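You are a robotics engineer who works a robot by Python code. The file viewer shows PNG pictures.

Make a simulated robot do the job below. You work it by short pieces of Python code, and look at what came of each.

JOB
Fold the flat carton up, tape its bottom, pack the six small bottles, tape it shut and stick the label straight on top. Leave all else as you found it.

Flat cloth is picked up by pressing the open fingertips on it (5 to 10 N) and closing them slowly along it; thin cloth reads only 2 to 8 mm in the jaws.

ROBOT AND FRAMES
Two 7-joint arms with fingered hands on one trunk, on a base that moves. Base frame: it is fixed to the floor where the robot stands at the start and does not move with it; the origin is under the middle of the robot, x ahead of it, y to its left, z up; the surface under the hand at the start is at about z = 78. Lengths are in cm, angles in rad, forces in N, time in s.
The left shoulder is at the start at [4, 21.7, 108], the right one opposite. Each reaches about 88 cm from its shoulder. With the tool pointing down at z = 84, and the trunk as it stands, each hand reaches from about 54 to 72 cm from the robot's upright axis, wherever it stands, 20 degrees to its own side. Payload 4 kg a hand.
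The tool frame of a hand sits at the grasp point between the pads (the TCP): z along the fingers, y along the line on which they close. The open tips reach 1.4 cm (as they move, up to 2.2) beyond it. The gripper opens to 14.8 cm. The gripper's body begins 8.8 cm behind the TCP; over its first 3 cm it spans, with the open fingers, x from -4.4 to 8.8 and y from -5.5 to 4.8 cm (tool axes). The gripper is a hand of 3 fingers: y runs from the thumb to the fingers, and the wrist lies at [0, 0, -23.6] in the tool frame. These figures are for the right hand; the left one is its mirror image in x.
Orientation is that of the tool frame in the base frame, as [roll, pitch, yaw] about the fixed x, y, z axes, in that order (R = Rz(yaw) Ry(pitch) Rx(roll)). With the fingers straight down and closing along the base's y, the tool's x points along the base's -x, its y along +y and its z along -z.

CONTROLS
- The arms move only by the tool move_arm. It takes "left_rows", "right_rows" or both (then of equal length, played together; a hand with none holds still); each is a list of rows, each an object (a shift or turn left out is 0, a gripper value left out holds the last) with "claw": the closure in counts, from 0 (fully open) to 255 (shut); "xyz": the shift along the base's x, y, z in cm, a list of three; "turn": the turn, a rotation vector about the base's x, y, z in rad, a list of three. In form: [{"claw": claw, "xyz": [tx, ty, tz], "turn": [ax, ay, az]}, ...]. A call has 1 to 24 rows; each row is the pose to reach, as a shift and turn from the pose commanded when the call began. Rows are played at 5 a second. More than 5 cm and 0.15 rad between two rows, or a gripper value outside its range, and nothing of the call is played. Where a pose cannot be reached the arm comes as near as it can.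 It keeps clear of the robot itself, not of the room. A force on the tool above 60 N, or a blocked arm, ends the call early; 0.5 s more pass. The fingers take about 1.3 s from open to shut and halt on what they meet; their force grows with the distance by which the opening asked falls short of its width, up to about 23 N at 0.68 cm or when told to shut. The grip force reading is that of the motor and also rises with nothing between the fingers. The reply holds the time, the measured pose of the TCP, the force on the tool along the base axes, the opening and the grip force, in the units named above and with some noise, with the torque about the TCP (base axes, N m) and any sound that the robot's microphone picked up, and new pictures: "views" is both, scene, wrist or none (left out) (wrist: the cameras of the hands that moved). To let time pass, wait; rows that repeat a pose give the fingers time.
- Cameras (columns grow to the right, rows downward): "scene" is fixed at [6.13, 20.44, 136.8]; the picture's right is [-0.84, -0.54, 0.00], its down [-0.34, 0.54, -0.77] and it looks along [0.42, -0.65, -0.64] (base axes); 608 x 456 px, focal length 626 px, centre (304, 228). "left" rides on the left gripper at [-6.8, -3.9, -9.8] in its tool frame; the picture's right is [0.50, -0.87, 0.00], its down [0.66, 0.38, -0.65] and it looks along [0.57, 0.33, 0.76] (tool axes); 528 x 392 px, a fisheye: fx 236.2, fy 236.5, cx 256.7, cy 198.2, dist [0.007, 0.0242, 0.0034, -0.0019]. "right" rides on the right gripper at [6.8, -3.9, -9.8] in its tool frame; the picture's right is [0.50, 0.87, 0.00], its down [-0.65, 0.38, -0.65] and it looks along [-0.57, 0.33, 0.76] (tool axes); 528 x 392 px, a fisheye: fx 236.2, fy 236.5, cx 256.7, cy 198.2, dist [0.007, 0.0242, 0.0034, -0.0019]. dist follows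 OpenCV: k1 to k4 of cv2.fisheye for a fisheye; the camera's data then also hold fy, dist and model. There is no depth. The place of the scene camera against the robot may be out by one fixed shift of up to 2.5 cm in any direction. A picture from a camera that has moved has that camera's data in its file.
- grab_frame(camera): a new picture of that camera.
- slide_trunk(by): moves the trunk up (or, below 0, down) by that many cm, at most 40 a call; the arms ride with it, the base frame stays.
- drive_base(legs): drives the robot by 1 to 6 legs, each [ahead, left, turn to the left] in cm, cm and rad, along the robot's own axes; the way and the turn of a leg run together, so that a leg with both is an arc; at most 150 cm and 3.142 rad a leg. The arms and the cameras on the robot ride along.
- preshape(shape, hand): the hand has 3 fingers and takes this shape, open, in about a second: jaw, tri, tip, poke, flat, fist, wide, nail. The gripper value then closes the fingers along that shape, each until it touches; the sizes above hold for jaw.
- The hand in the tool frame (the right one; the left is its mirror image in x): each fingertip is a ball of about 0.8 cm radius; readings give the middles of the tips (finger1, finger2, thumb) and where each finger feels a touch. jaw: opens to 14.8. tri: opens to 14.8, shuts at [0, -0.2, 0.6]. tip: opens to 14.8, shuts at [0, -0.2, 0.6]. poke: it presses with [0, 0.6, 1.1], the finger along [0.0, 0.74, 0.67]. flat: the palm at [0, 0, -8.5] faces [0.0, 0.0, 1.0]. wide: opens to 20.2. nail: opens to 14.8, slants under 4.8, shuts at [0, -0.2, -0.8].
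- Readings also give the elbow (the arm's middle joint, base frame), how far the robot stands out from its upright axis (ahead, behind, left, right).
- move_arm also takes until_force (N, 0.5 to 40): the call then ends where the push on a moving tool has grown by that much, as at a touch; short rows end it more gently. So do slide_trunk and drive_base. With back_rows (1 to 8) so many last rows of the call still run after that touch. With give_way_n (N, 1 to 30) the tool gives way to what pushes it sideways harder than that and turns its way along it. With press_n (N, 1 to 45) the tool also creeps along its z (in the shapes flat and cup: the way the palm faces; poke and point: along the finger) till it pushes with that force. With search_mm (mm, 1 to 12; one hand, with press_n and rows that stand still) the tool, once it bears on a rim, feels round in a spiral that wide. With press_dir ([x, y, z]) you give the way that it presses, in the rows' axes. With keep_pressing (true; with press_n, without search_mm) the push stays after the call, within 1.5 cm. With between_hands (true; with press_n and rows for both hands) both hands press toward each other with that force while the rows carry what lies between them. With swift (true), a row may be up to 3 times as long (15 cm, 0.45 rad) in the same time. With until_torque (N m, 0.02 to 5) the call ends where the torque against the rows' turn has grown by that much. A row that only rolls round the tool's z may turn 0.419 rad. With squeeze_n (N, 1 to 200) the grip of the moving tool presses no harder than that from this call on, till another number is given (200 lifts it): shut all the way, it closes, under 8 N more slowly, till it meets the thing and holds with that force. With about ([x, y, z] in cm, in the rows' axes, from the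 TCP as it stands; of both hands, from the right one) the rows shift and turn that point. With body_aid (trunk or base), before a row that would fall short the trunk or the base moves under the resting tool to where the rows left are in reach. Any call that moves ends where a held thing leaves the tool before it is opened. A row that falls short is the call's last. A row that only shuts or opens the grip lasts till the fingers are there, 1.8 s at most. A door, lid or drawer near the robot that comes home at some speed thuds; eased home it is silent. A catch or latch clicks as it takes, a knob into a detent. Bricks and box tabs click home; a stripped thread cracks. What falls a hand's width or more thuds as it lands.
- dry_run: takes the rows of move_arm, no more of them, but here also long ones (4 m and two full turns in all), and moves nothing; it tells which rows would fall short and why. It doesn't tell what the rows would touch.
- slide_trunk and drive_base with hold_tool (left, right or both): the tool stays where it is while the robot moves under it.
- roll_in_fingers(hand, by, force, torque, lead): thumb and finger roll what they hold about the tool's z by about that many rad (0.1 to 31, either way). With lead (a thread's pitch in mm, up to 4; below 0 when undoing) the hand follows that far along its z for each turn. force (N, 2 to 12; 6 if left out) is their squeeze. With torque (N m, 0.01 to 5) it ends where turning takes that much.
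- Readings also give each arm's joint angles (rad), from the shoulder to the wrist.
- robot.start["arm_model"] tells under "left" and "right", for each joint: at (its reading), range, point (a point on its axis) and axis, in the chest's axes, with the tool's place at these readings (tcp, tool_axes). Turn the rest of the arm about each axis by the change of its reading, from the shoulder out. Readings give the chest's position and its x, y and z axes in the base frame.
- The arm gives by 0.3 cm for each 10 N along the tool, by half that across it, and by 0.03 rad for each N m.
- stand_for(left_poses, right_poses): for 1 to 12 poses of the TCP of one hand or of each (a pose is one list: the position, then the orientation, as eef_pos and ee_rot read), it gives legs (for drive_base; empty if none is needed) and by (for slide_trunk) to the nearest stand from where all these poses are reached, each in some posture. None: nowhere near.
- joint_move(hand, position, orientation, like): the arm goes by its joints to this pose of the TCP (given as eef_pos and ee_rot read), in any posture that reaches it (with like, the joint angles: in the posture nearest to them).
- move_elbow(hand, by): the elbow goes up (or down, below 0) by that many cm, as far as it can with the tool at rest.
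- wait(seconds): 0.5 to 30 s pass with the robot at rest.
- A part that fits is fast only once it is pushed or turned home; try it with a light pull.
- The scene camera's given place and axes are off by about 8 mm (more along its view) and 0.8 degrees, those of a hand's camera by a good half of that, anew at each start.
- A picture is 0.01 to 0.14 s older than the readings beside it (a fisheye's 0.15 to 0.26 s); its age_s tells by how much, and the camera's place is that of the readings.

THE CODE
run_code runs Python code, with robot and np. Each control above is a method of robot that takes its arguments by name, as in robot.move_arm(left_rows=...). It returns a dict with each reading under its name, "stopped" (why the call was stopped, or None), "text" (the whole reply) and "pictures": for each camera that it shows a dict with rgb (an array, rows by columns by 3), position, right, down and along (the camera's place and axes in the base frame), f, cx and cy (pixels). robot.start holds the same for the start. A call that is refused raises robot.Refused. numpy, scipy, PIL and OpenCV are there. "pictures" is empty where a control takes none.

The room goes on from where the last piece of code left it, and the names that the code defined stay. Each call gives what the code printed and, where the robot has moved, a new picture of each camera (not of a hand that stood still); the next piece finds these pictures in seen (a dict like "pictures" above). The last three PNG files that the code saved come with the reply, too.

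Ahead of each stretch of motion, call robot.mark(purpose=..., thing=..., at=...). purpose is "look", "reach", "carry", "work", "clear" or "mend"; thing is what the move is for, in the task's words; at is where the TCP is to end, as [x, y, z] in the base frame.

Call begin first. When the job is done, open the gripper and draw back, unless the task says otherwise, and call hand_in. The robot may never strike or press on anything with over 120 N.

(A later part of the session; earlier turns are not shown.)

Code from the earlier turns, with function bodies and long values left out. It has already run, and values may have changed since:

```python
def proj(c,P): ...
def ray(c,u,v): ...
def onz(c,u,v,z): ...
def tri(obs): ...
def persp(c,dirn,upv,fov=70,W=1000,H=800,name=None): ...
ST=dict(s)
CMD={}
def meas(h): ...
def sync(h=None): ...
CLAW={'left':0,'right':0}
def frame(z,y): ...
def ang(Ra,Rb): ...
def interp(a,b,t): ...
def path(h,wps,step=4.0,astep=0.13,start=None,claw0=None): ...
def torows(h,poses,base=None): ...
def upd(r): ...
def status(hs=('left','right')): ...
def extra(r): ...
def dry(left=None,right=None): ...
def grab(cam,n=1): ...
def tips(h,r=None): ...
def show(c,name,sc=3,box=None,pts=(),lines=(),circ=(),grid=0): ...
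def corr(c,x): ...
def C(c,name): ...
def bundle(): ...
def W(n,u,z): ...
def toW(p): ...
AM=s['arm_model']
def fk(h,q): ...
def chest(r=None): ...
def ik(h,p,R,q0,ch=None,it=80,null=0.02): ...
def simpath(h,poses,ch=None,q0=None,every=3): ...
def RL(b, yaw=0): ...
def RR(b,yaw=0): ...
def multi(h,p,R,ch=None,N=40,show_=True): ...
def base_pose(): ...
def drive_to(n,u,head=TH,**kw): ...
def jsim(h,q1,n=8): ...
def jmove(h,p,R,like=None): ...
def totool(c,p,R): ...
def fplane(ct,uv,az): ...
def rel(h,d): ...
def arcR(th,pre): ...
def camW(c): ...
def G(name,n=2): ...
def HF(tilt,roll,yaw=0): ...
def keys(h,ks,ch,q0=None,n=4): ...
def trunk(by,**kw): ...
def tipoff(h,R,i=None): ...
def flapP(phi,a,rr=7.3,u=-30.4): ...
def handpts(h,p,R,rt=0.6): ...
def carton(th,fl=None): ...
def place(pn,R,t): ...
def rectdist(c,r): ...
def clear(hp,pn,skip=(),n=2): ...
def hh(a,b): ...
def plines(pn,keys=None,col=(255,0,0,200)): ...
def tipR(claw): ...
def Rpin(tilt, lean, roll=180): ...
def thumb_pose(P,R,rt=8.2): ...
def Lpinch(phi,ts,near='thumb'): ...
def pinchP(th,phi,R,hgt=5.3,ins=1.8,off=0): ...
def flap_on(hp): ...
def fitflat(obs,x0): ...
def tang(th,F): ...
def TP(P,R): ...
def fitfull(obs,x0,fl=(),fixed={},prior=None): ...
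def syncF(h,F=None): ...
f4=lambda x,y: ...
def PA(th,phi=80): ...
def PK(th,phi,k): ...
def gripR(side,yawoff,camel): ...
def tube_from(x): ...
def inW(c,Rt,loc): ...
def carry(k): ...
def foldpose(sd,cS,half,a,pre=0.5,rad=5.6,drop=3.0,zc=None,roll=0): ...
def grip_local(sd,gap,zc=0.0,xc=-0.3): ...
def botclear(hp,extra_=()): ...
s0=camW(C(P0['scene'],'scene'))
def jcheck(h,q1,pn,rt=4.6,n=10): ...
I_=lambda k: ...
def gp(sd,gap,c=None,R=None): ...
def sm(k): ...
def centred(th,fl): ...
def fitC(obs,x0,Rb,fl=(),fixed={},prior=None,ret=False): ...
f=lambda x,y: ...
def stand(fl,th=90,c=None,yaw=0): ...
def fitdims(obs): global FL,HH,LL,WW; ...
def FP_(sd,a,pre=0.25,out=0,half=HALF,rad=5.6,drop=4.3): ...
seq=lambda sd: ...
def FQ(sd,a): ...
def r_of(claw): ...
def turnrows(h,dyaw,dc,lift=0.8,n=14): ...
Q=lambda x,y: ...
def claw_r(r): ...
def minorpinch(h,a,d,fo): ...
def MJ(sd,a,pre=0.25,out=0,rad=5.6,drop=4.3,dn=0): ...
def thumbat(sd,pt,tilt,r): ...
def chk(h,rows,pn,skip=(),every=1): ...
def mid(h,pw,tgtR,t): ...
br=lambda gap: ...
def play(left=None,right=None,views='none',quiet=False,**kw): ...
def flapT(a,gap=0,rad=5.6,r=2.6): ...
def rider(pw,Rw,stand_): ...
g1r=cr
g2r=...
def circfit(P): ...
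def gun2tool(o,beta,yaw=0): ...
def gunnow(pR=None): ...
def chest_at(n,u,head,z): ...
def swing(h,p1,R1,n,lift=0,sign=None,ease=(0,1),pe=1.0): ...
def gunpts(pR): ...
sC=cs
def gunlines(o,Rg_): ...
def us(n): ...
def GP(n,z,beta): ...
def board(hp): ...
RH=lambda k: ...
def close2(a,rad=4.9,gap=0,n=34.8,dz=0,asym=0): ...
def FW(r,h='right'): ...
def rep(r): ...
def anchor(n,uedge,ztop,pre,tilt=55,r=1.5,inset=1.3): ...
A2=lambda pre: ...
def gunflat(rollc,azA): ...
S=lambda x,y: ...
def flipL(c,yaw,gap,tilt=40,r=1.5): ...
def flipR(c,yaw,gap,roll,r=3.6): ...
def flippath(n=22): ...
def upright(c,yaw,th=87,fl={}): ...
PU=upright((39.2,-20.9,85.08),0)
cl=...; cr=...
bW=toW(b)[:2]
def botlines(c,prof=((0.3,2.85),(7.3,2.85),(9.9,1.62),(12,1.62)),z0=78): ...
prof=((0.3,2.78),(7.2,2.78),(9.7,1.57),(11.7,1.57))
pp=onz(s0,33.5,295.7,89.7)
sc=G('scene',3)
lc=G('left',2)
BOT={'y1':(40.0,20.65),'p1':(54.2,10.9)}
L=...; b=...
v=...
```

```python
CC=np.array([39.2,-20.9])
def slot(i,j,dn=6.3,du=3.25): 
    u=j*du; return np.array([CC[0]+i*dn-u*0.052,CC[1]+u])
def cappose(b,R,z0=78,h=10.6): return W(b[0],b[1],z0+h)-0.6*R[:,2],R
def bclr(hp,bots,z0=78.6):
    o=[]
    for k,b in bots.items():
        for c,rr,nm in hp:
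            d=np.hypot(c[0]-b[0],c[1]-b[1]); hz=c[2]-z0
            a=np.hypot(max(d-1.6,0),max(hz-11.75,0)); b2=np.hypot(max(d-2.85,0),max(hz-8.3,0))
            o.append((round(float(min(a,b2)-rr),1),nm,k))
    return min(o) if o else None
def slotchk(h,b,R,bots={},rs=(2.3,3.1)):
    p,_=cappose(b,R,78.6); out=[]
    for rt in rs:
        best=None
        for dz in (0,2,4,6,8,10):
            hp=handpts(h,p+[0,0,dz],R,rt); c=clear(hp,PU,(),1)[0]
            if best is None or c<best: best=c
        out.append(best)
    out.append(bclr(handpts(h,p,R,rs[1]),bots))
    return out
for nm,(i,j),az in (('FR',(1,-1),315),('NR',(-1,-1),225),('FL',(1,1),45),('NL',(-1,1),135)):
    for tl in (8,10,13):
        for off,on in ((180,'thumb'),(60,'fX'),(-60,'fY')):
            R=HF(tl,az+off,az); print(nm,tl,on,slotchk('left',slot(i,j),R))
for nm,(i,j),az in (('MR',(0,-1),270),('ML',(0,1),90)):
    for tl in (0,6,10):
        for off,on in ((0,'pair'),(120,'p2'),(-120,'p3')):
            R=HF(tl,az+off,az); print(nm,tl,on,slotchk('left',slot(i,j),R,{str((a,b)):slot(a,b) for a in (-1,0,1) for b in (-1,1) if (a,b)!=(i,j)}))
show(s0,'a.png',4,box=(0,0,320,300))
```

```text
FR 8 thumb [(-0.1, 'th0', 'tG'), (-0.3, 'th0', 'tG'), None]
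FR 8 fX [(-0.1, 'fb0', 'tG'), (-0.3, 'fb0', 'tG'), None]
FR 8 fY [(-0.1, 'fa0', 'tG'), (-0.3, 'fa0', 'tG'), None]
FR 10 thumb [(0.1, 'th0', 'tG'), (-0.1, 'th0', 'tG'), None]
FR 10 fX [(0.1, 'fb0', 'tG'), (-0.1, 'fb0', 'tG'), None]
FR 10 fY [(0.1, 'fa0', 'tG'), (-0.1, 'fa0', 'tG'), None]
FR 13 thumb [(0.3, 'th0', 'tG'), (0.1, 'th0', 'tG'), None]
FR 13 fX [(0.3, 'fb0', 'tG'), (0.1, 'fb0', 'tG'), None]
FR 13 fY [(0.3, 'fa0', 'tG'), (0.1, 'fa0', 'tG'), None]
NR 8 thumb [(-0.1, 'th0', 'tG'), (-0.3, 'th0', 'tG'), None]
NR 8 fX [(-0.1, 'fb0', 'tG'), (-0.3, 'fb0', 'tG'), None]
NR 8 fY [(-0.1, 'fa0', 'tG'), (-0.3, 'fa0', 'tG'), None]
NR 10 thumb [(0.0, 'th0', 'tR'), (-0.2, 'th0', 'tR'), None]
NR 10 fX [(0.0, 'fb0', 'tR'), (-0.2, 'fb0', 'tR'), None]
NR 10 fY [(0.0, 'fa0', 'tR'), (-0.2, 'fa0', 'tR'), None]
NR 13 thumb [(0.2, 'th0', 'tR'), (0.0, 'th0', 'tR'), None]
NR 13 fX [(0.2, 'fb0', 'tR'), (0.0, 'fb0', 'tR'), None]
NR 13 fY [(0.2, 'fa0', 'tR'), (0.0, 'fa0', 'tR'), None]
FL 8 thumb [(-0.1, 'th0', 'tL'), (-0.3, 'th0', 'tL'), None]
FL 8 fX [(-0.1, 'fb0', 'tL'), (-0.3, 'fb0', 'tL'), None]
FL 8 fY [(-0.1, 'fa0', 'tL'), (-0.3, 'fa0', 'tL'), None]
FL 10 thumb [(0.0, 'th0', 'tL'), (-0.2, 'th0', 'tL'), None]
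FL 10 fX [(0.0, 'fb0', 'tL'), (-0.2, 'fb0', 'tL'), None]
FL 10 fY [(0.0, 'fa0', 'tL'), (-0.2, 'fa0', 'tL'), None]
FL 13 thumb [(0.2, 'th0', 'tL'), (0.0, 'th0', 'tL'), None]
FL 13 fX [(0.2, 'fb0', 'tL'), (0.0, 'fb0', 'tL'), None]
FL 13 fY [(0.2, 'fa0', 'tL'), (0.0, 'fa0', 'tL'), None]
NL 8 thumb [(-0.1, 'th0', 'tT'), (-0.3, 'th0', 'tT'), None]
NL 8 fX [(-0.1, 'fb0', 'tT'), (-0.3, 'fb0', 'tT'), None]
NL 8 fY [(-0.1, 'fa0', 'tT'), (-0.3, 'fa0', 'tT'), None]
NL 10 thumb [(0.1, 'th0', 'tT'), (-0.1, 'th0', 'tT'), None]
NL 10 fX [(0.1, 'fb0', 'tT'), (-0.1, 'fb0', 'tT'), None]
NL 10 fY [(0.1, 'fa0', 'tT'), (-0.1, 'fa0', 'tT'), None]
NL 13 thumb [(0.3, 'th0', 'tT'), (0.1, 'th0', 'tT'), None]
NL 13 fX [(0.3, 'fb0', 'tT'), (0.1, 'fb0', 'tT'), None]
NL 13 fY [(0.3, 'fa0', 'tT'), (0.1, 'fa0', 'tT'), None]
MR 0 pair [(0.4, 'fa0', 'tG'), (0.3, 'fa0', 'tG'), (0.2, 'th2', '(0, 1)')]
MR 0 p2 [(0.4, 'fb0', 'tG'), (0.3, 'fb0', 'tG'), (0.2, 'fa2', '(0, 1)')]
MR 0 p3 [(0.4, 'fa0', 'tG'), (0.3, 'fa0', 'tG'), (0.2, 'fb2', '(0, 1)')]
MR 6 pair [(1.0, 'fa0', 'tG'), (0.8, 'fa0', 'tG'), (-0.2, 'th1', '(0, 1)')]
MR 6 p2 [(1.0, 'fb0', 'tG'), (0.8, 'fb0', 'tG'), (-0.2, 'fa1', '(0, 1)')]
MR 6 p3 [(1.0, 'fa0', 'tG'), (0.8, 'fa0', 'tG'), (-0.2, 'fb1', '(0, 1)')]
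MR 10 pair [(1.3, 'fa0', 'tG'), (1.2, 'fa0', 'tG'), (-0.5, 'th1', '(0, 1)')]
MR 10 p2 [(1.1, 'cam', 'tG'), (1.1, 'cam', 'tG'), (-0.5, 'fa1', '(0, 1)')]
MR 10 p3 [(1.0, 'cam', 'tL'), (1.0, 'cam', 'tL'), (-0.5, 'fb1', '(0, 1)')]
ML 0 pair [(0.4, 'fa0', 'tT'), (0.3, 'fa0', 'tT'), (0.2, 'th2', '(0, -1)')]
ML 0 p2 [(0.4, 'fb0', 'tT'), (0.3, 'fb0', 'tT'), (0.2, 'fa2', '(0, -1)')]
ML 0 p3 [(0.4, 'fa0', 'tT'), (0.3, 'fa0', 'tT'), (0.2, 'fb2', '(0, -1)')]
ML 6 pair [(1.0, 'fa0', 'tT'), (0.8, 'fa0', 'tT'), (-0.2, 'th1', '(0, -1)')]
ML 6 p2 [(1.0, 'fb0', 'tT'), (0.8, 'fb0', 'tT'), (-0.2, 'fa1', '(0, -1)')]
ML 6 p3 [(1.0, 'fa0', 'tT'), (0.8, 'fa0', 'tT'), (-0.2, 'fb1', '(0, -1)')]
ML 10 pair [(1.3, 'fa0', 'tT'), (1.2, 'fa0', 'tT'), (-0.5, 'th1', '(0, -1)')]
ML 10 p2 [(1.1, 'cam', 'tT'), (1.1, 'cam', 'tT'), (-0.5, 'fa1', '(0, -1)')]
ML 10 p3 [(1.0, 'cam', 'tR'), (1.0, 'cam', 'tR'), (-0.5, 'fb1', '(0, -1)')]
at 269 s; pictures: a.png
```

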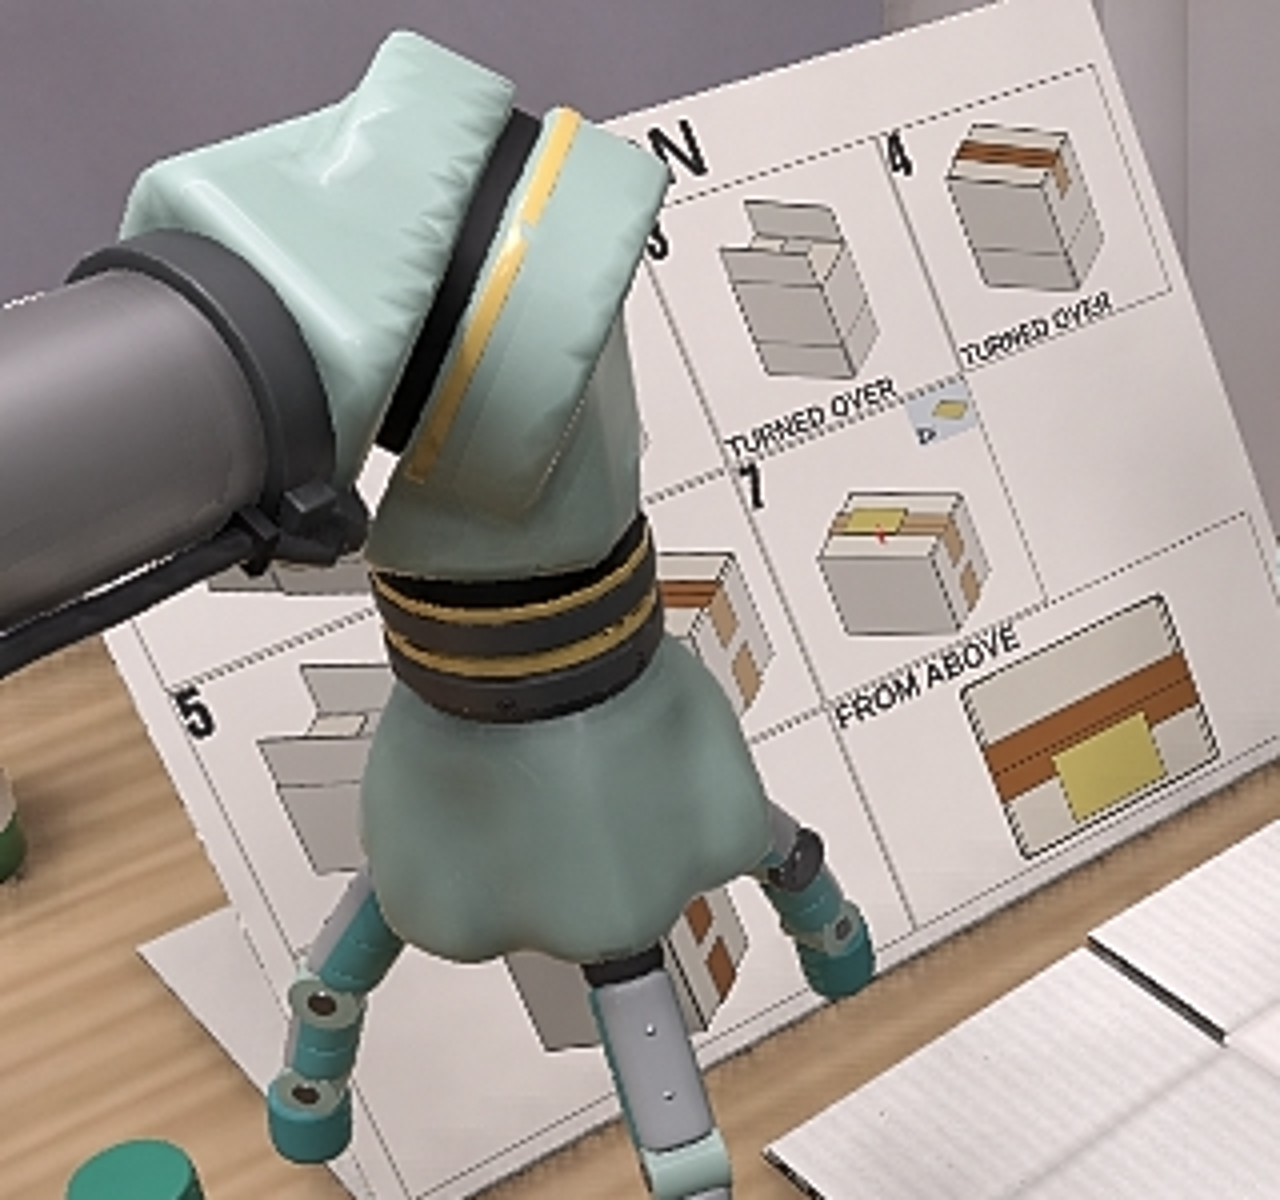

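```python
def slot(i,j,dn=6.25,du=3.15): 
    u=j*du; return np.array([CC[0]+i*dn-u*0.052,CC[1]+u])
def bk(b,s,tl,az0,az1,off=180):
    R0=HF(tl,az0+off,az0); R1=HF(tl,az1+off,az1)
    p0,_=cappose(b,R0); p1,_=cappose(s,R1,78.6)
    up=lambda p,z:np.array([p[0],p[1],z])
    return [('above',up(p0,98),R0),('grip',p0,R0),('lift',up(p0,104),R0),('high',up((p0+p1)/2,112.5),interp((p0,R0),(p1,R1),0.6)[1]),('over',up(p1,112),R1),('place',p1,R1),('out',up(p1,103),R1)]
for z in (115,120,125):
    ch=chest_at(-6.36,-8.31,-0.4,z); print('trunk',z)
    q=keys('left',bk(BOT['y1'],slot(1,-1),12,300,315),ch)
    q=keys('left',bk(BOT['p1'],slot(-1,-1),12,270,225),ch,q)
print(AM['left']['range'])
```

```text
trunk 115
above    [ 2.    1.06 -1.94  1.96 -1.79  1.54 -0.65] err 0.0 0.00 elbow [ 17.  44. 122.] wrist [ 37.  25. 121.]
grip     [ 1.71  1.08 -1.86  1.97 -1.94  1.41 -0.57] err 0.0 0.00 elbow [ 18.  44. 117.] wrist [ 37.  25. 112.]
lift     [ 1.98  1.06 -1.73  1.9  -1.84  1.8  -0.76] err 0.0 0.00 elbow [ 17.  44. 123.] wrist [ 37.  25. 127.]
high     [ 2.04  0.47 -1.6   1.68 -1.77  1.83 -0.22] err 0.0 0.00 elbow [ 28.  27. 130.] wrist [ 40.   2. 136.]
over     [ 2.02 -0.17 -1.64  1.02 -1.76  1.81 -0.14] err 0.0 0.00 elbow [ 30.   4. 131.] wrist [ 42. -20. 135.]
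place    [ 1.65 -0.13 -1.77  1.26 -1.97  1.45  0.2 ] err 0.0 0.00 elbow [ 34.   6. 117.] wrist [ 42. -20. 113.]
out      [ 1.88 -0.13 -1.68  1.19 -1.82  1.63  0.05] err 0.0 0.00 elbow [ 32.   6. 126.] wrist [ 42. -20. 126.]
above    [ 1.8   0.55 -1.84  1.21 -1.67  1.67 -1.46] err 0.0 0.00 elbow [ 30.  30. 122.] wrist [ 54.  16. 121.]
grip     [ 1.62  0.56 -1.78  1.22 -1.75  1.54 -1.4 ] err 0.0 0.00 elbow [ 31.  30. 116.] wrist [ 54.  16. 112.]
lift     [ 1.87  0.53 -1.77  1.14 -1.72  1.84 -1.55] err 0.0 0.00 elbow [ 30.  29. 124.] wrist [ 54.  16. 127.]
high     [ 2.02  0.28 -1.66  1.34 -1.61  1.94 -1.58] err 0.0 0.00 elbow [ 30.  21. 131.] wrist [ 46.  -2. 136.]
over     [ 2.03 -0.11 -1.56  1.29 -1.54  1.86 -1.51] err 0.0 0.00 elbow [ 30.   6. 131.] wrist [ 37. -20. 135.]
place    [ 1.64 -0.09 -1.74  1.5  -1.76  1.49 -1.24] err 0.0 0.00 elbow [ 34.   7. 117.] wrist [ 37. -20. 113.]
out      [ 1.87 -0.09 -1.61  1.44 -1.62  1.69 -1.36] err 0.0 0.00 elbow [ 32.   7. 126.] wrist [ 37. -20. 126.]
trunk 120
above    [ 1.89  1.07 -1.96  1.97 -1.85  1.43 -0.59] err 0.0 0.00 elbow [ 18.  44. 125.] wrist [ 37.  25. 121.]
grip     [ 1.59  1.07 -1.87  1.94 -1.99  1.3  -0.53] err 0.0 0.00 elbow [ 18.  44. 120.] wrist [ 37.  25. 112.]
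lift     [ 1.87  1.08 -1.74  1.95 -1.88  1.69 -0.69] err 0.0 0.00 elbow [ 17.  44. 125.] wrist [ 37.  25. 127.]
high     [ 1.95  0.49 -1.6   1.77 -1.84  1.75 -0.14] err 0.0 0.00 elbow [ 29.  28. 132.] wrist [ 40.   2. 136.]
over     [ 1.93 -0.14 -1.64  1.13 -1.83  1.73 -0.03] err 0.0 0.00 elbow [ 31.   5. 133.] wrist [ 42. -20. 135.]
place    [ 1.55 -0.13 -1.8   1.23 -2.03  1.39  0.23] err 0.0 0.00 elbow [ 34.   6. 119.] wrist [ 42. -20. 113.]
out      [ 1.79 -0.12 -1.71  1.24 -1.89  1.57  0.12] err 0.0 0.00 elbow [ 33.   6. 127.] wrist [ 42. -20. 126.]
above    [ 1.72  0.56 -1.84  1.23 -1.67  1.57 -1.42] err 0.0 0.00 elbow [ 30.  30. 124.] wrist [ 54.  16. 121.]
grip     [ 1.53  0.55 -1.78  1.19 -1.75  1.45 -1.39] err 0.0 0.00 elbow [ 31.  30. 118.] wrist [ 54.  16. 112.]
lift     [ 1.78  0.55 -1.76  1.2  -1.74  1.74 -1.48] err 0.0 0.00 elbow [ 30.  30. 127.] wrist [ 54.  16. 127.]
high     [ 1.93  0.31 -1.65  1.43 -1.65  1.84 -1.49] err 0.0 0.00 elbow [ 32.  22. 132.] wrist [ 46.  -2. 136.]
over     [ 1.93 -0.09 -1.57  1.38 -1.6   1.77 -1.42] err 0.0 0.00 elbow [ 32.   7. 133.] wrist [ 37. -20. 135.]
place    [ 1.54 -0.1  -1.78  1.47 -1.84  1.45 -1.23] err 0.0 0.00 elbow [ 34.   7. 118.] wrist [ 37. -20. 113.]
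out      [ 1.77 -0.08 -1.64  1.48 -1.7   1.63 -1.31] err 0.0 0.00 elbow [ 33.   7. 127.] wrist [ 37. -20. 126.]
trunk 125
above    [ 1.78  1.06 -1.99  1.97 -1.9   1.31 -0.54] err 0.0 0.00 elbow [ 18.  44. 128.] wrist [ 37.  25. 121.]
grip     [ 1.48  1.04 -1.88  1.89 -2.04  1.19 -0.49] err 0.0 0.00 elbow [ 19.  43. 122.] wrist [ 37.  25. 112.]
lift     [ 1.75  1.09 -1.75  1.97 -1.93  1.58 -0.64] err 0.0 0.00 elbow [ 17.  44. 128.] wrist [ 37.  25. 127.]
high     [ 1.85  0.51 -1.62  1.83 -1.91  1.69 -0.07] err 0.0 0.00 elbow [ 30.  28. 134.] wrist [ 40.   2. 136.]
over     [ 1.84 -0.13 -1.65  1.21 -1.89  1.66  0.05] err 0.0 0.00 elbow [ 33.   6. 134.] wrist [ 42. -20. 135.]
place    [ 1.45 -0.15 -1.83  1.18 -2.09  1.34  0.23] err 0.0 0.00 elbow [ 33.   5. 120.] wrist [ 42. -20. 113.]
out      [ 1.7  -0.12 -1.74  1.26 -1.95  1.5   0.17] err 0.0 0.00 elbow [ 34.   6. 129.] wrist [ 42. -20. 126.]
above    [ 1.64  0.55 -1.85  1.22 -1.68  1.47 -1.39] err 0.0 0.00 elbow [ 31.  30. 126.] wrist [ 54.  16. 121.]
grip     [ 1.44  0.52 -1.79  1.13 -1.75  1.37 -1.4 ] err 0.0 0.00 elbow [ 31.  29. 120.] wrist [ 54.  16. 112.]
lift     [ 1.7   0.56 -1.76  1.22 -1.75  1.64 -1.44] err 0.0 0.00 elbow [ 30.  30. 129.] wrist [ 54.  16. 127.]
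high     [ 1.84  0.33 -1.66  1.5  -1.69  1.75 -1.42] err 0.0 0.00 elbow [ 32.  22. 134.] wrist [ 46.  -2. 136.]
over     [ 1.84 -0.09 -1.6   1.45 -1.66  1.7  -1.35] err 0.0 0.00 elbow [ 33.   7. 135.] wrist [ 37. -20. 135.]
place    [ 1.44 -0.11 -1.82  1.42 -1.9   1.4  -1.24] err 0.0 0.00 elbow [ 34.   6. 120.] wrist [ 37. -20. 113.]
out      [ 1.67 -0.09 -1.67  1.5  -1.78  1.58 -1.27] err 0.0 0.00 elbow [ 34.   7. 128.] wrist [ 37. -20. 126.]
[[-1.15192, 2.96706], [-0.40143, 2.56563], [-2.56563, 2.56563], [0.03491, 2.51327], [-2.86234, 2.86234], [-2.86234, 2.86234], [-3.00197, 3.00197]]
at 269 s; pictures: none, as the robot has not moved
```

```python
R0=HF(12,120,300); p0,_=cappose(BOT['y1'],R0)
robot.mark(purpose='reach',thing='first small bottle (yellow)',at=p0.tolist())
r=play(left=path('left',[(p0+W(-0.5,-1,6.5),R0,claw_r(4.2))],step=3.0))
lc=G('left',3); sc=G('scene',2)
show(lc,'a.png',4,box=(130,60,390,260),lines=botlines(BOT['y1'],((0.3,2.8),(7.5,2.8),(9.8,1.57),(11.7,1.57))),grid=20)
```

```text
> left joints allow a turn about the tool's z of: [2.443, -3.665]
left p [42.62 10.28 95.59] z [ 0.06 -0.2  -0.98] y [-0.29  0.94 -0.21] F [0.0, 0.0, 0.9] T [0.02, -0.03, 0.02] gap 6.67 gf 0.0 q [1.972, 1.072, -1.977, 2.007, -1.815, 1.47, -0.588] err 0.29 0.004
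at 270 s; pictures: scene, left, a.png
```

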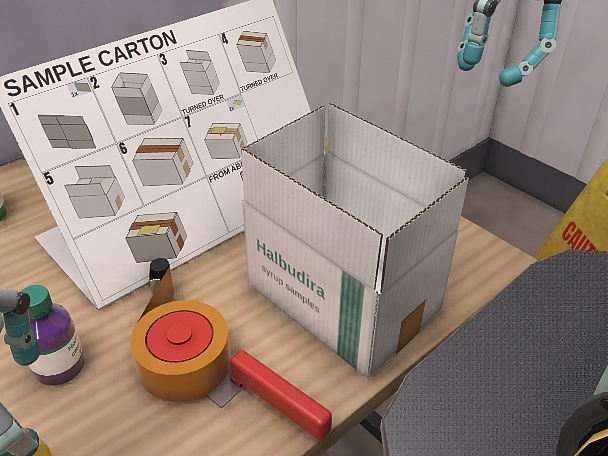

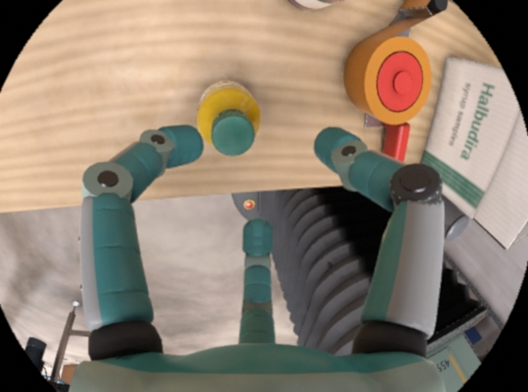

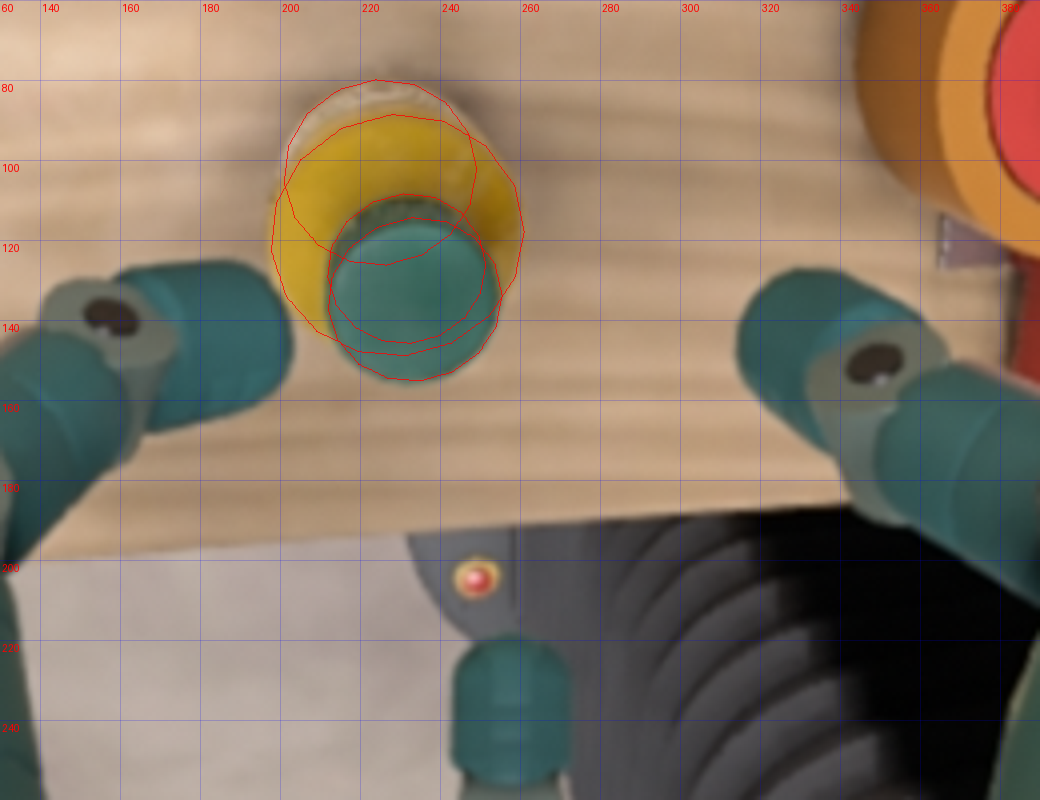

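```python
r=play(left=path('left',[(p0+W(0,0,2.5),R0,claw_r(3.7)),(p0,R0,claw_r(3.3),2),(p0,R0,255,1)],step=3.0),squeeze_n=12)
print(r['text'])
lc=G('left',2)
show(lc,'a.png',2,lines=botlines(BOT['y1'],((0.3,2.8),(7.5,2.8),(9.8,1.57),(11.7,1.57))))
```

```text
> left_touch: [[-1.39, 0.71, 0.43], [1.36, 0.83, 0.53], [-0.01, -1.71, 0.53]]
   > left joints allow a turn about the tool's z of: [2.443, -3.665]
left p [43.49 11.05 89.11] z [ 0.06 -0.19 -0.98] y [-0.29  0.94 -0.21] F [-0.1, -0.8, -0.9] T [-0.01, -0.02, 0.0] gap 2.64 gf 8.8 q [1.819, 1.075, -2.0, 1.976, -1.883, 1.326, -0.557] err 0.23 0.005
clock: 272.7
left_eef_pos: [43.49, 11.05, 89.11]
left_ee_rot: [-2.935, 0.004, -2.843]
left_ft_force: [-0.1, -0.8, -0.9]
left_ft_torque: [-0.01, -0.02, 0.0]
left_finger_gap: 2.64
left_gripper_force: 8.8
left_shape: jaw
left_fingertips: [[-1.76, 1.14, 0.61], [1.72, 1.14, 0.6], [0.01, -2.15, 0.68]]
left_touch: [[-1.39, 0.71, 0.43], [1.36, 0.83, 0.53], [-0.01, -1.71, 0.53]]
left_joint angles: [1.819, 1.075, -2.0, 1.976, -1.883, 1.326, -0.557]
left_elbow: [26.56, 38.5, 118.51]
right_eef_pos: [26.11, -47.01, 105.99]
right_ee_rot: [-2.526, 0.007, -0.217]
right_ft_force: [0.2, -0.6, 0.4]
right_ft_torque: [-0.01, 0.05, 0.03]
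right_finger_gap: 4.36
right_gripper_force: 0.1
right_shape: jaw
right_fingertips: [[2.58, 1.45, 0.58], [-2.63, 1.45, 0.55], [0.0, -2.97, 0.68]]
right_joint angles: [1.51, 1.237, -1.143, 1.772, -1.627, 1.948, -1.574]
right_elbow: [-2.72, -65.17, 115.44]
left joints allow a turn about the tool's z of: [2.443, -3.665]
trunk travel left (down, up): [-32.0, 18.5]
robot x, y, heading: [-8.07, -6.67, -0.234]
stands out: [55.7, 27.6, 60.0, 62.4]
chest position: [-7.74, -7.26, 115.06]
chest axes: [[0.9734, -0.2292, -0.0039], [0.2292, 0.9734, 0.0004], [0.0037, -0.0013, 1.0]]
at 273 s; pictures: scene, left, a.png
```

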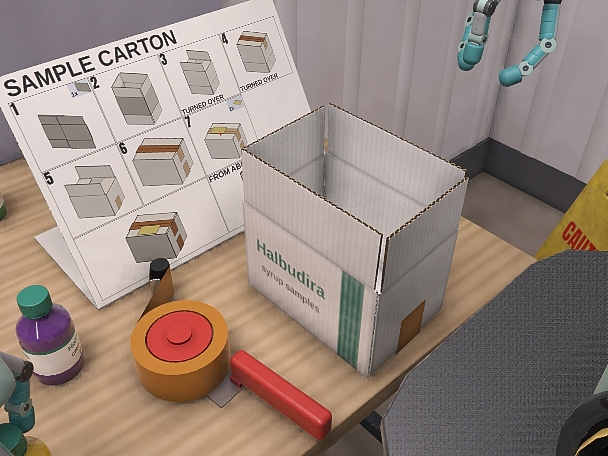

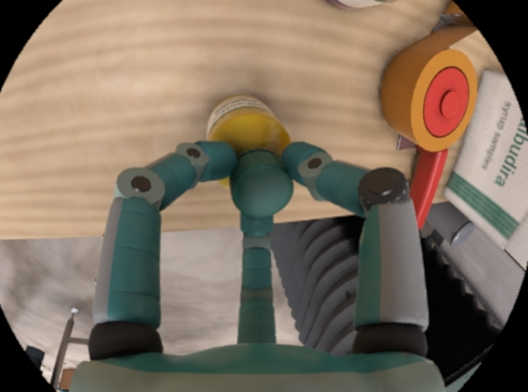

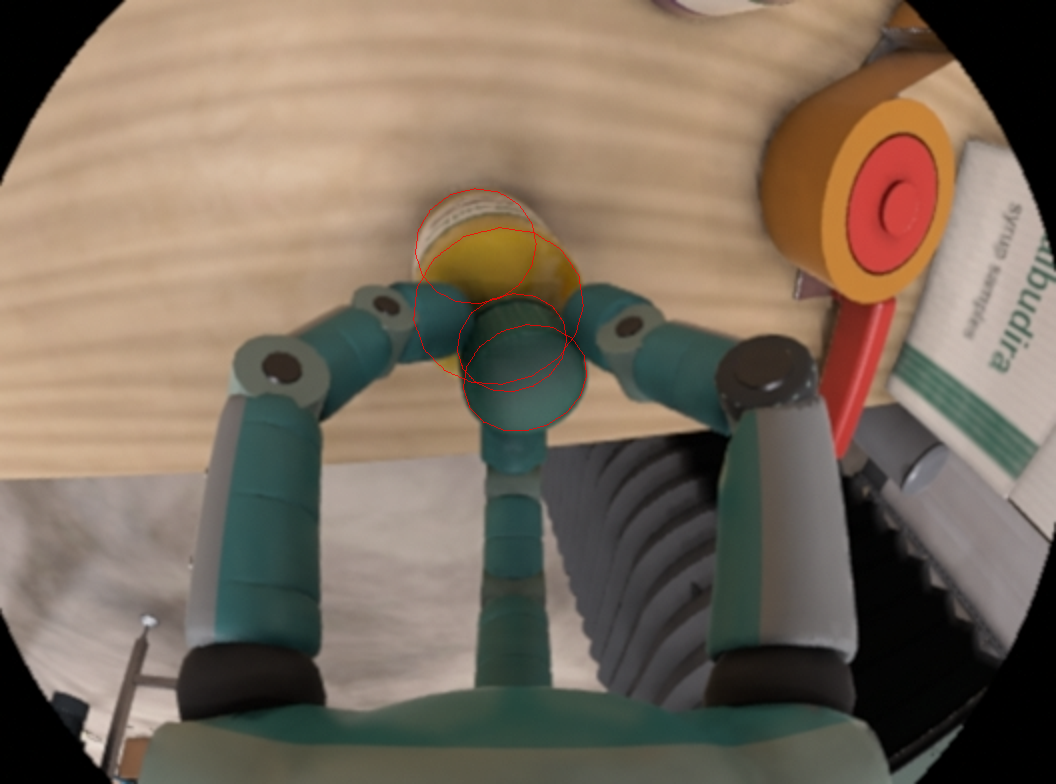

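```python
from scipy.interpolate import PchipInterpolator
def curve(h,pts,R1=None,claw=None,step=4.2,rot=(0.1,0.9),astep=0.135,Rf=None,cw=(0,1),start=None,claw0=None):
    """smooth path through base-frame pts; orientation slerps (or Rf(t)) over the rot window"""
    p0,R0=start or CMD[h]; c0=CLAW[h] if claw0 is None else claw0; c1=c0 if claw is None else claw; R1=R0 if R1 is None else R1
    P=np.array([p0]+list(pts)); s=np.r_[0,np.cumsum(np.linalg.norm(np.diff(P,axis=0),axis=1))]; f=PchipInterpolator(s/s[-1],P)
    tt=np.linspace(0,1,400); Q=f(tt); L=np.r_[0,np.cumsum(np.linalg.norm(np.diff(Q,axis=0),axis=1))]
    n=max(1,int(np.ceil(L[-1]/step)))
    while True:
        out=[]
        for i in range(1,n+1):
            a=i/n; p=f(np.interp(a*L[-1],L,tt)); b=np.clip((a-rot[0])/(rot[1]-rot[0]),0,1); c=np.clip((a-cw[0])/(cw[1]-cw[0]),0,1)
            R=Rf(b) if Rf else interp((p,R0),(p,R1),b)[1]
            out.append((p,R,c0+(c1-c0)*c))
        Rs=[R0]+[o[1] for o in out]
        if max(ang(Rs[i],Rs[i+1]) for i in range(n))<=astep: return out
        n+=1
def botpose(h,Bt):
    p,R=meas(h); return toW(p+R@Bt[0]),toW(R@Bt[1])
def botl3(c,ax):
    a=np.cross(ax,[1,0,0]); a/=np.linalg.norm(a); b=np.cross(ax,a); t=np.linspace(0,2*np.pi,17); L=[]
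    for z,r_ in ((0.3,2.8),(7.5,2.8),(9.8,1.57),(11.7,1.57)):
        P=[c+ax*z+r_*(a*np.cos(x)+b*np.sin(x)) for x in t]; L+=[(P[i],P[i+1]) for i in range(16)]
    return L
pm,Rm_=meas('left'); Bt=(Rm_.T@(W(40.0,20.65,78)-pm),Rm_.T@np.array([0,0,1.]))
R1=HF(12,135,315); p1,_=cappose(slot(1,-1),R1,78.6); w=toW(p1); print(w)
robot.mark(purpose='carry',thing='first small bottle (yellow) into the carton',at=p1.tolist())
rows=curve('left',[p0+W(0,-0.5,5),W(41,9,105.5),W(42.5,-8,113),W(44,-17,113),W(w[0]-0.4,w[1]+0.6,111.2)],R1)
for p,R,c in rows: print(toW(p).round(1),end=' ')
r=play(left=rows,squeeze_n=14)
lc=G('left',2); sc=G('scene',2); c_,ax_=botpose('left',Bt); print(c_,ax_)
show(lc,'a.png',2,lines=botl3(c_,ax_)+plines(PU)); show(sc,'b.png',2,lines=botl3(c_,ax_)+plines(PU))
```

```text
[ 45.53 -23.96  89.79]
[39.9 20.4 93.2] [40.  19.1 96.9] [ 40.3  16.5 100. ] [ 40.6  13.4 102.5] [ 40.9  10.1 104.8] [ 41.2   6.8 107. ] [ 41.4   3.4 109.1] [ 41.7  -0.2 111. ] [ 42.   -3.9 112.4] [ 42.5  -7.8 113. ] [ 43.1 -11.8 113. ] [ 43.8 -15.7 113. ] [ 44.5 -19.7 112.6] [ 45.1 -23.4 111.2]    > left_touch: [[-1.4, 0.84, 0.25], [1.32, 0.82, 0.31], [-0.03, -1.72, 0.55]]
   > left joints allow a turn about the tool's z of: [2.793, -2.967]
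left p [ 38.69 -33.14 111.2 ] z [ 0.11 -0.18 -0.98] y [-0.52  0.83 -0.21] F [-0.3, -0.2, -2.3] T [-0.04, 0.04, 0.0] gap 2.62 gf 14.2 q [2.089, -0.12, -1.737, 1.133, -1.614, 1.681, -0.068] err 0.23 0.004
[ 45.24 -23.5  100.09] [-0.  0.  1.]
at 276 s; pictures: scene, left, a.png, b.png
```

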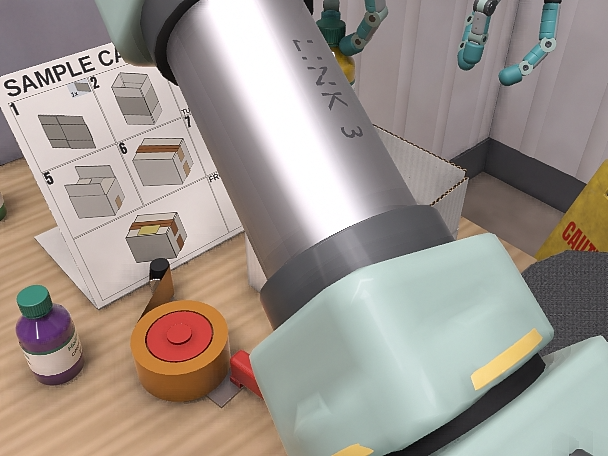

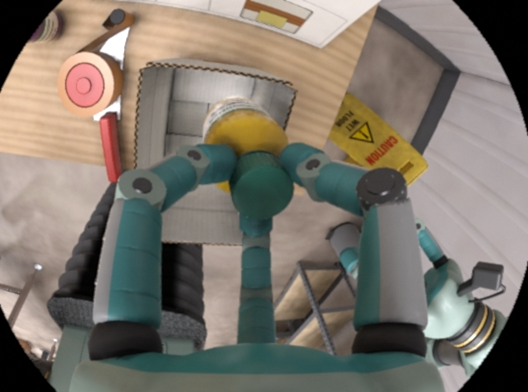

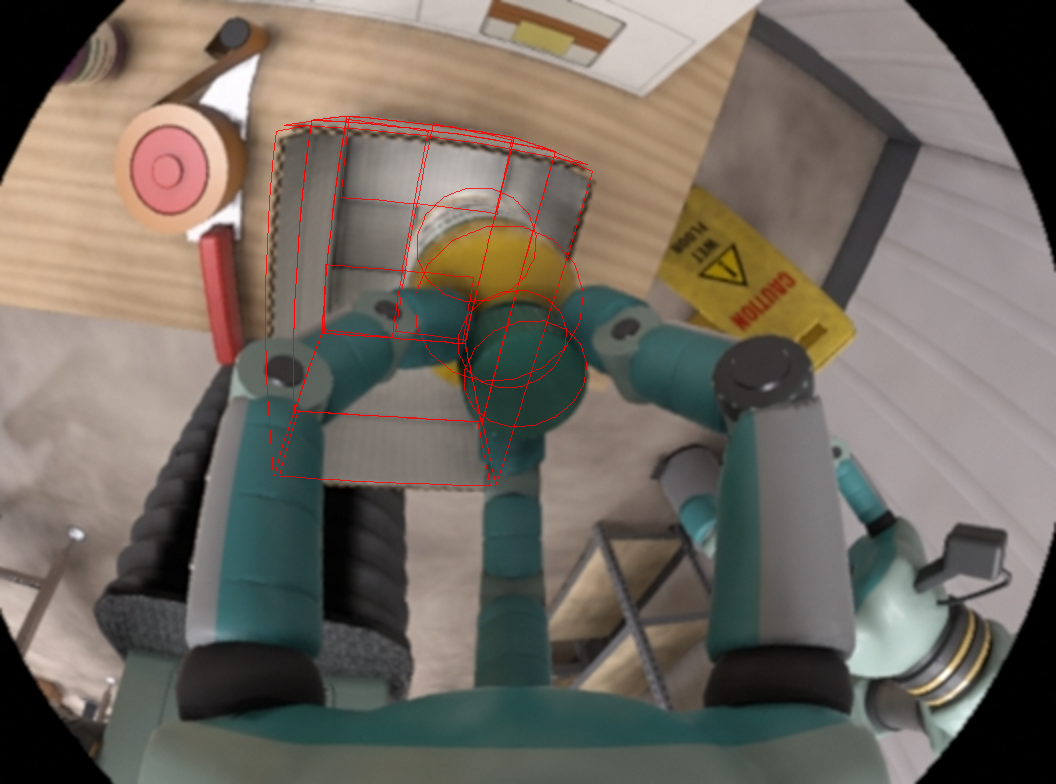

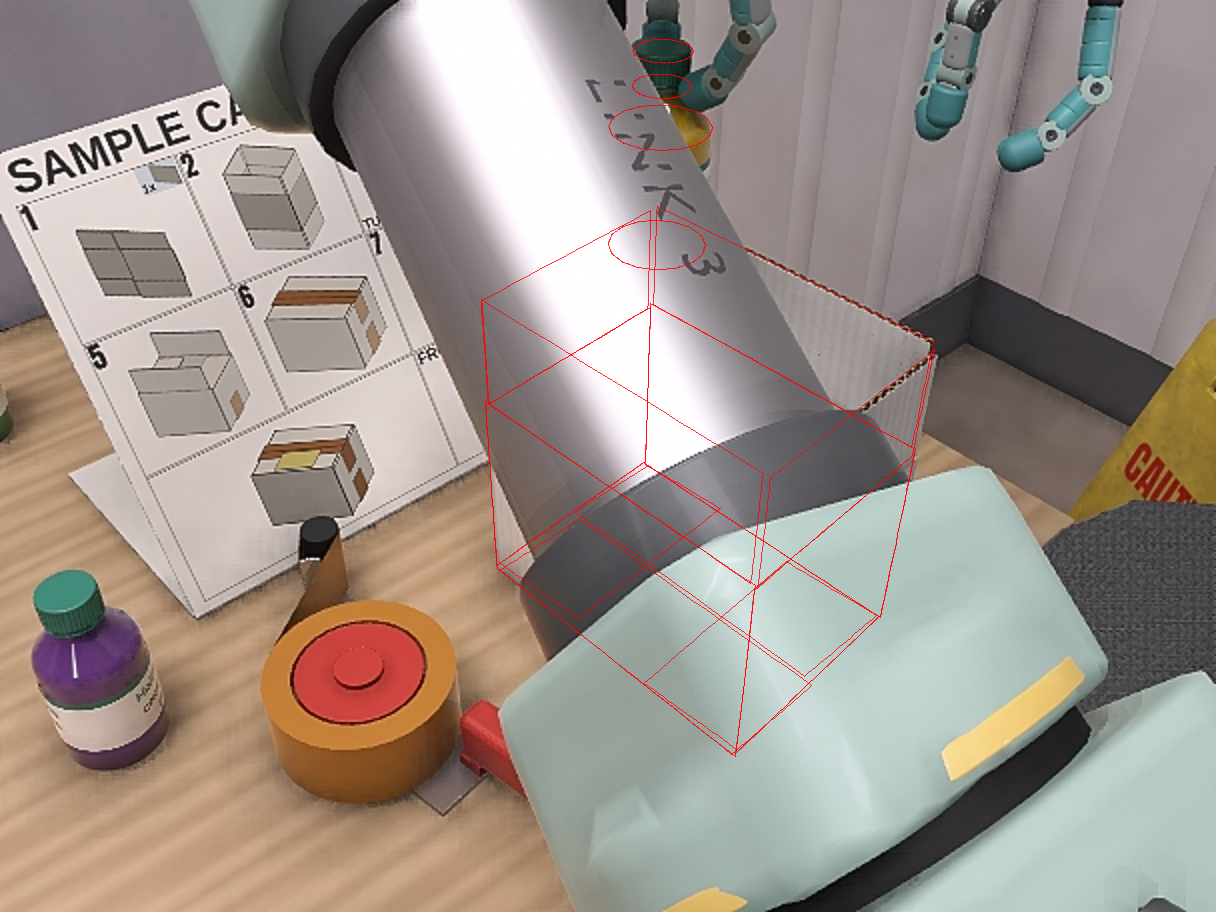

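```python
CC=np.array([38.95,-21.05])
p1,_=cappose(slot(1,-1),R1,78.6); w=toW(p1)
r=play(left=path('left',[(W(w[0]-0.3,w[1]+0.4,97),R1),(W(w[0],w[1],91.3),R1)],step=3.6),quiet=True); status(['left'])
r=play(left=path('left',[(W(w[0],w[1],88.8),R1)],step=0.5),until_force=2.5)
print(toW(meas('left')[0]))
lc=G('left',2); c_,ax_=botpose('left',Bt); print(c_,ax_)
show(lc,'a.png',2,lines=botl3(c_,ax_)+plines(PU))
```

```text
left p [ 38.66 -33.95  91.45] z [ 0.11 -0.17 -0.98] y [-0.52  0.83 -0.21] F [-0.1, 0.0, -2.9] T [-0.02, -0.01, 0.0] gap 2.63 gf 14.1 q [1.763, -0.126, -1.866, 1.307, -1.808, 1.353, 0.246] err 0.31 0.004
   > left_touch: [[-1.39, 0.85, 0.5], [1.19, 0.95, 0.44], [0.01, -1.65, 0.41]]
   > left joints allow a turn about the tool's z of: [3.142, -3.142]
   > stopped in row 5 (left hand): the force on the tool changed by as much as was asked; the commanded pose now lies on the row's line, as far along as the tool got
STOPPED stopped in row 5 (left hand): the force on the tool changed by as much as was asked; the commanded pose now lies on the row's line, as far along as the tool got 
left p [ 38.75 -33.85  89.72] z [ 0.11 -0.17 -0.98] y [-0.52  0.83 -0.2 ] F [0.2, 0.5, -0.4] T [0.02, 0.03, 0.01] gap 2.74 gf 13.8 q [1.731, -0.129, -1.881, 1.3, -1.826, 1.33, 0.258] err 0.00 0.000
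[ 45.37 -24.27  89.72]
[ 45.42 -24.16  78.61] [0. 0. 1.]
at 280 s; pictures: scene, left, a.png
```

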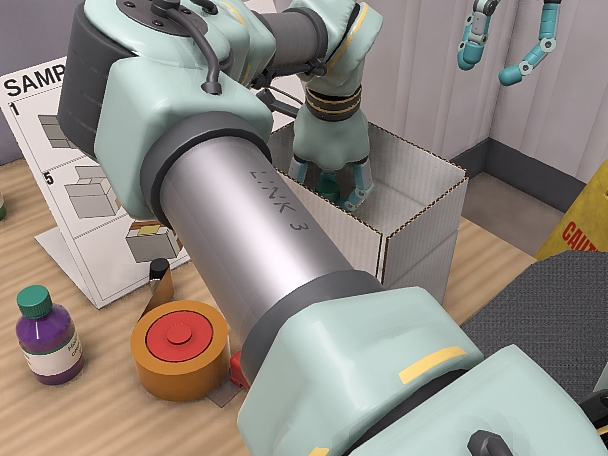

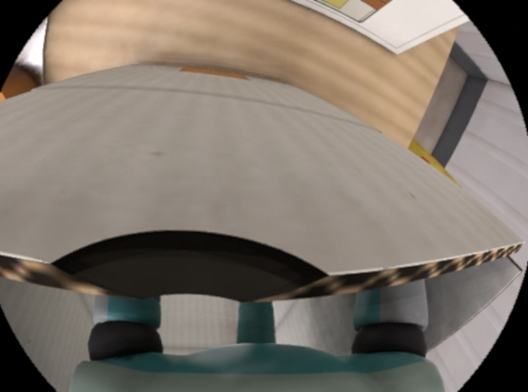

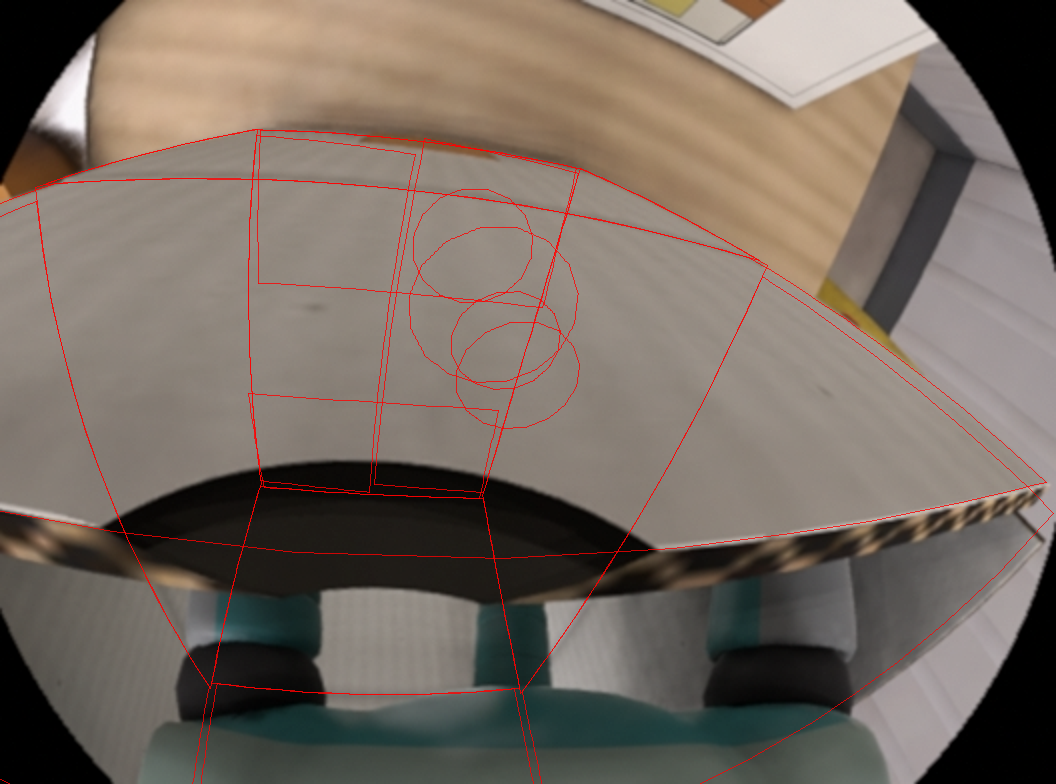

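```python
pc,Rc=CMD['left']; w=toW(pc)
robot.mark(purpose='clear',thing='first small bottle',at=W(w[0]-1,w[1]+1,102).tolist())
r=play(left=[(pc,Rc,claw_r(3.1))]+path('left',[(pc+W(-0.15,0.15,3),Rc,claw_r(3.1)),(pc+W(-1,1,12),Rc,claw_r(3.1))],step=3.2,claw0=claw_r(3.1)))
lc=G('left',2)
show(lc,'b.png',2,lines=botlines(slot(1,-1),((0.3,2.8),(7.5,2.8),(9.8,1.57),(11.7,1.57)),78.6)+plines(PU))
R0=HF(12,90,270); p0,_=cappose(BOT['p1'],R0)
robot.mark(purpose='reach',thing='second small bottle (purple)',at=p0.tolist())
rows=curve('left',[W(45,-18,104),W(48,-7,104),W(52,5,101),p0+W(-0.3,-0.8,6.5)],R0,claw=claw_r(4.2))
print([ (clear(handpts('left',p,R,r_of(c)),PU,(),1)[0][0],board(handpts('left',p,R,r_of(c)))[0]) for p,R,c in rows])
```

```text
> left joints allow a turn about the tool's z of: [3.142, -3.316]
left p [ 37.94 -32.38 101.44] z [ 0.11 -0.17 -0.98] y [-0.52  0.83 -0.21] F [0.4, -0.2, -0.5] T [0.01, 0.0, -0.01] gap 4.72 gf 0.1 q [1.944, -0.073, -1.785, 1.351, -1.705, 1.491, 0.166] err 0.39 0.002
[(3.7, 20.0), (2.7, 19.3), (2.7, 18.2), (4.0, 17.0), (5.8, 15.8), (8.3, 14.5), (11.1, 12.9), (14.0, 11.0), (16.5, 8.8), (18.6, 6.7)]
at 283 s; pictures: scene, left, b.png
```

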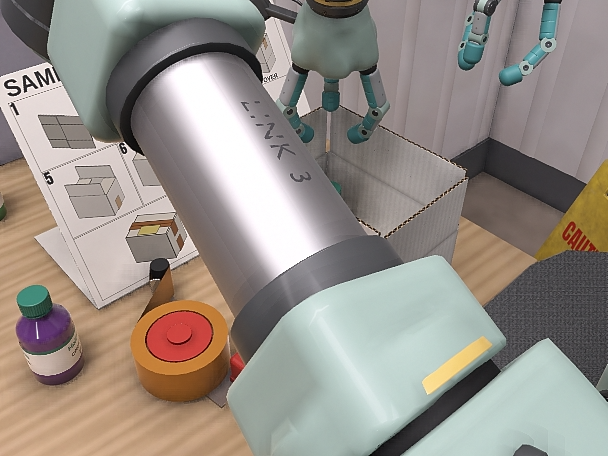

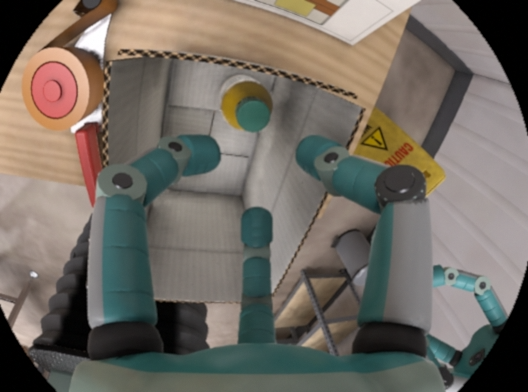

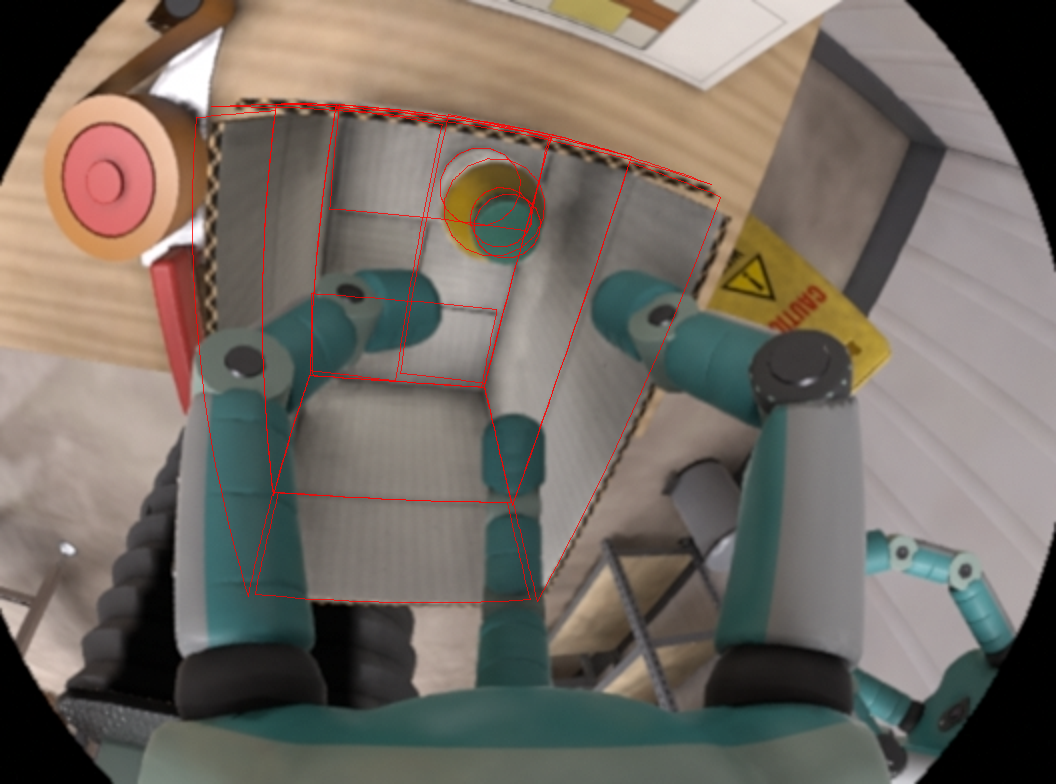

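```python
INB={'FR':slot(1,-1)}
PROF=((0.3,2.8),(7.5,2.8),(9.8,1.57),(11.7,1.57))
r=play(left=rows)
lc=G('left',3); uv=proj(lc,[BOT['p1'][0],BOT['p1'][1],86]).astype(int)
show(lc,'a.png',5,box=(max(uv[0]-100,0),max(uv[1]-80,0),uv[0]+100,uv[1]+80),lines=botlines(BOT['p1'],PROF),grid=20)
```

```text
> left joints allow a turn about the tool's z of: [1.571, -4.363]
left p [54.68 -1.9  95.65] z [-0.05 -0.2  -0.98] y [ 0.22  0.95 -0.21] F [0.0, -0.5, 0.3] T [0.0, 0.01, 0.02] gap 6.76 gf 0.1 q [1.824, 0.564, -1.922, 1.267, -1.588, 1.56, -1.408] err 0.30 0.006
at 286 s; pictures: scene, left, a.png
```

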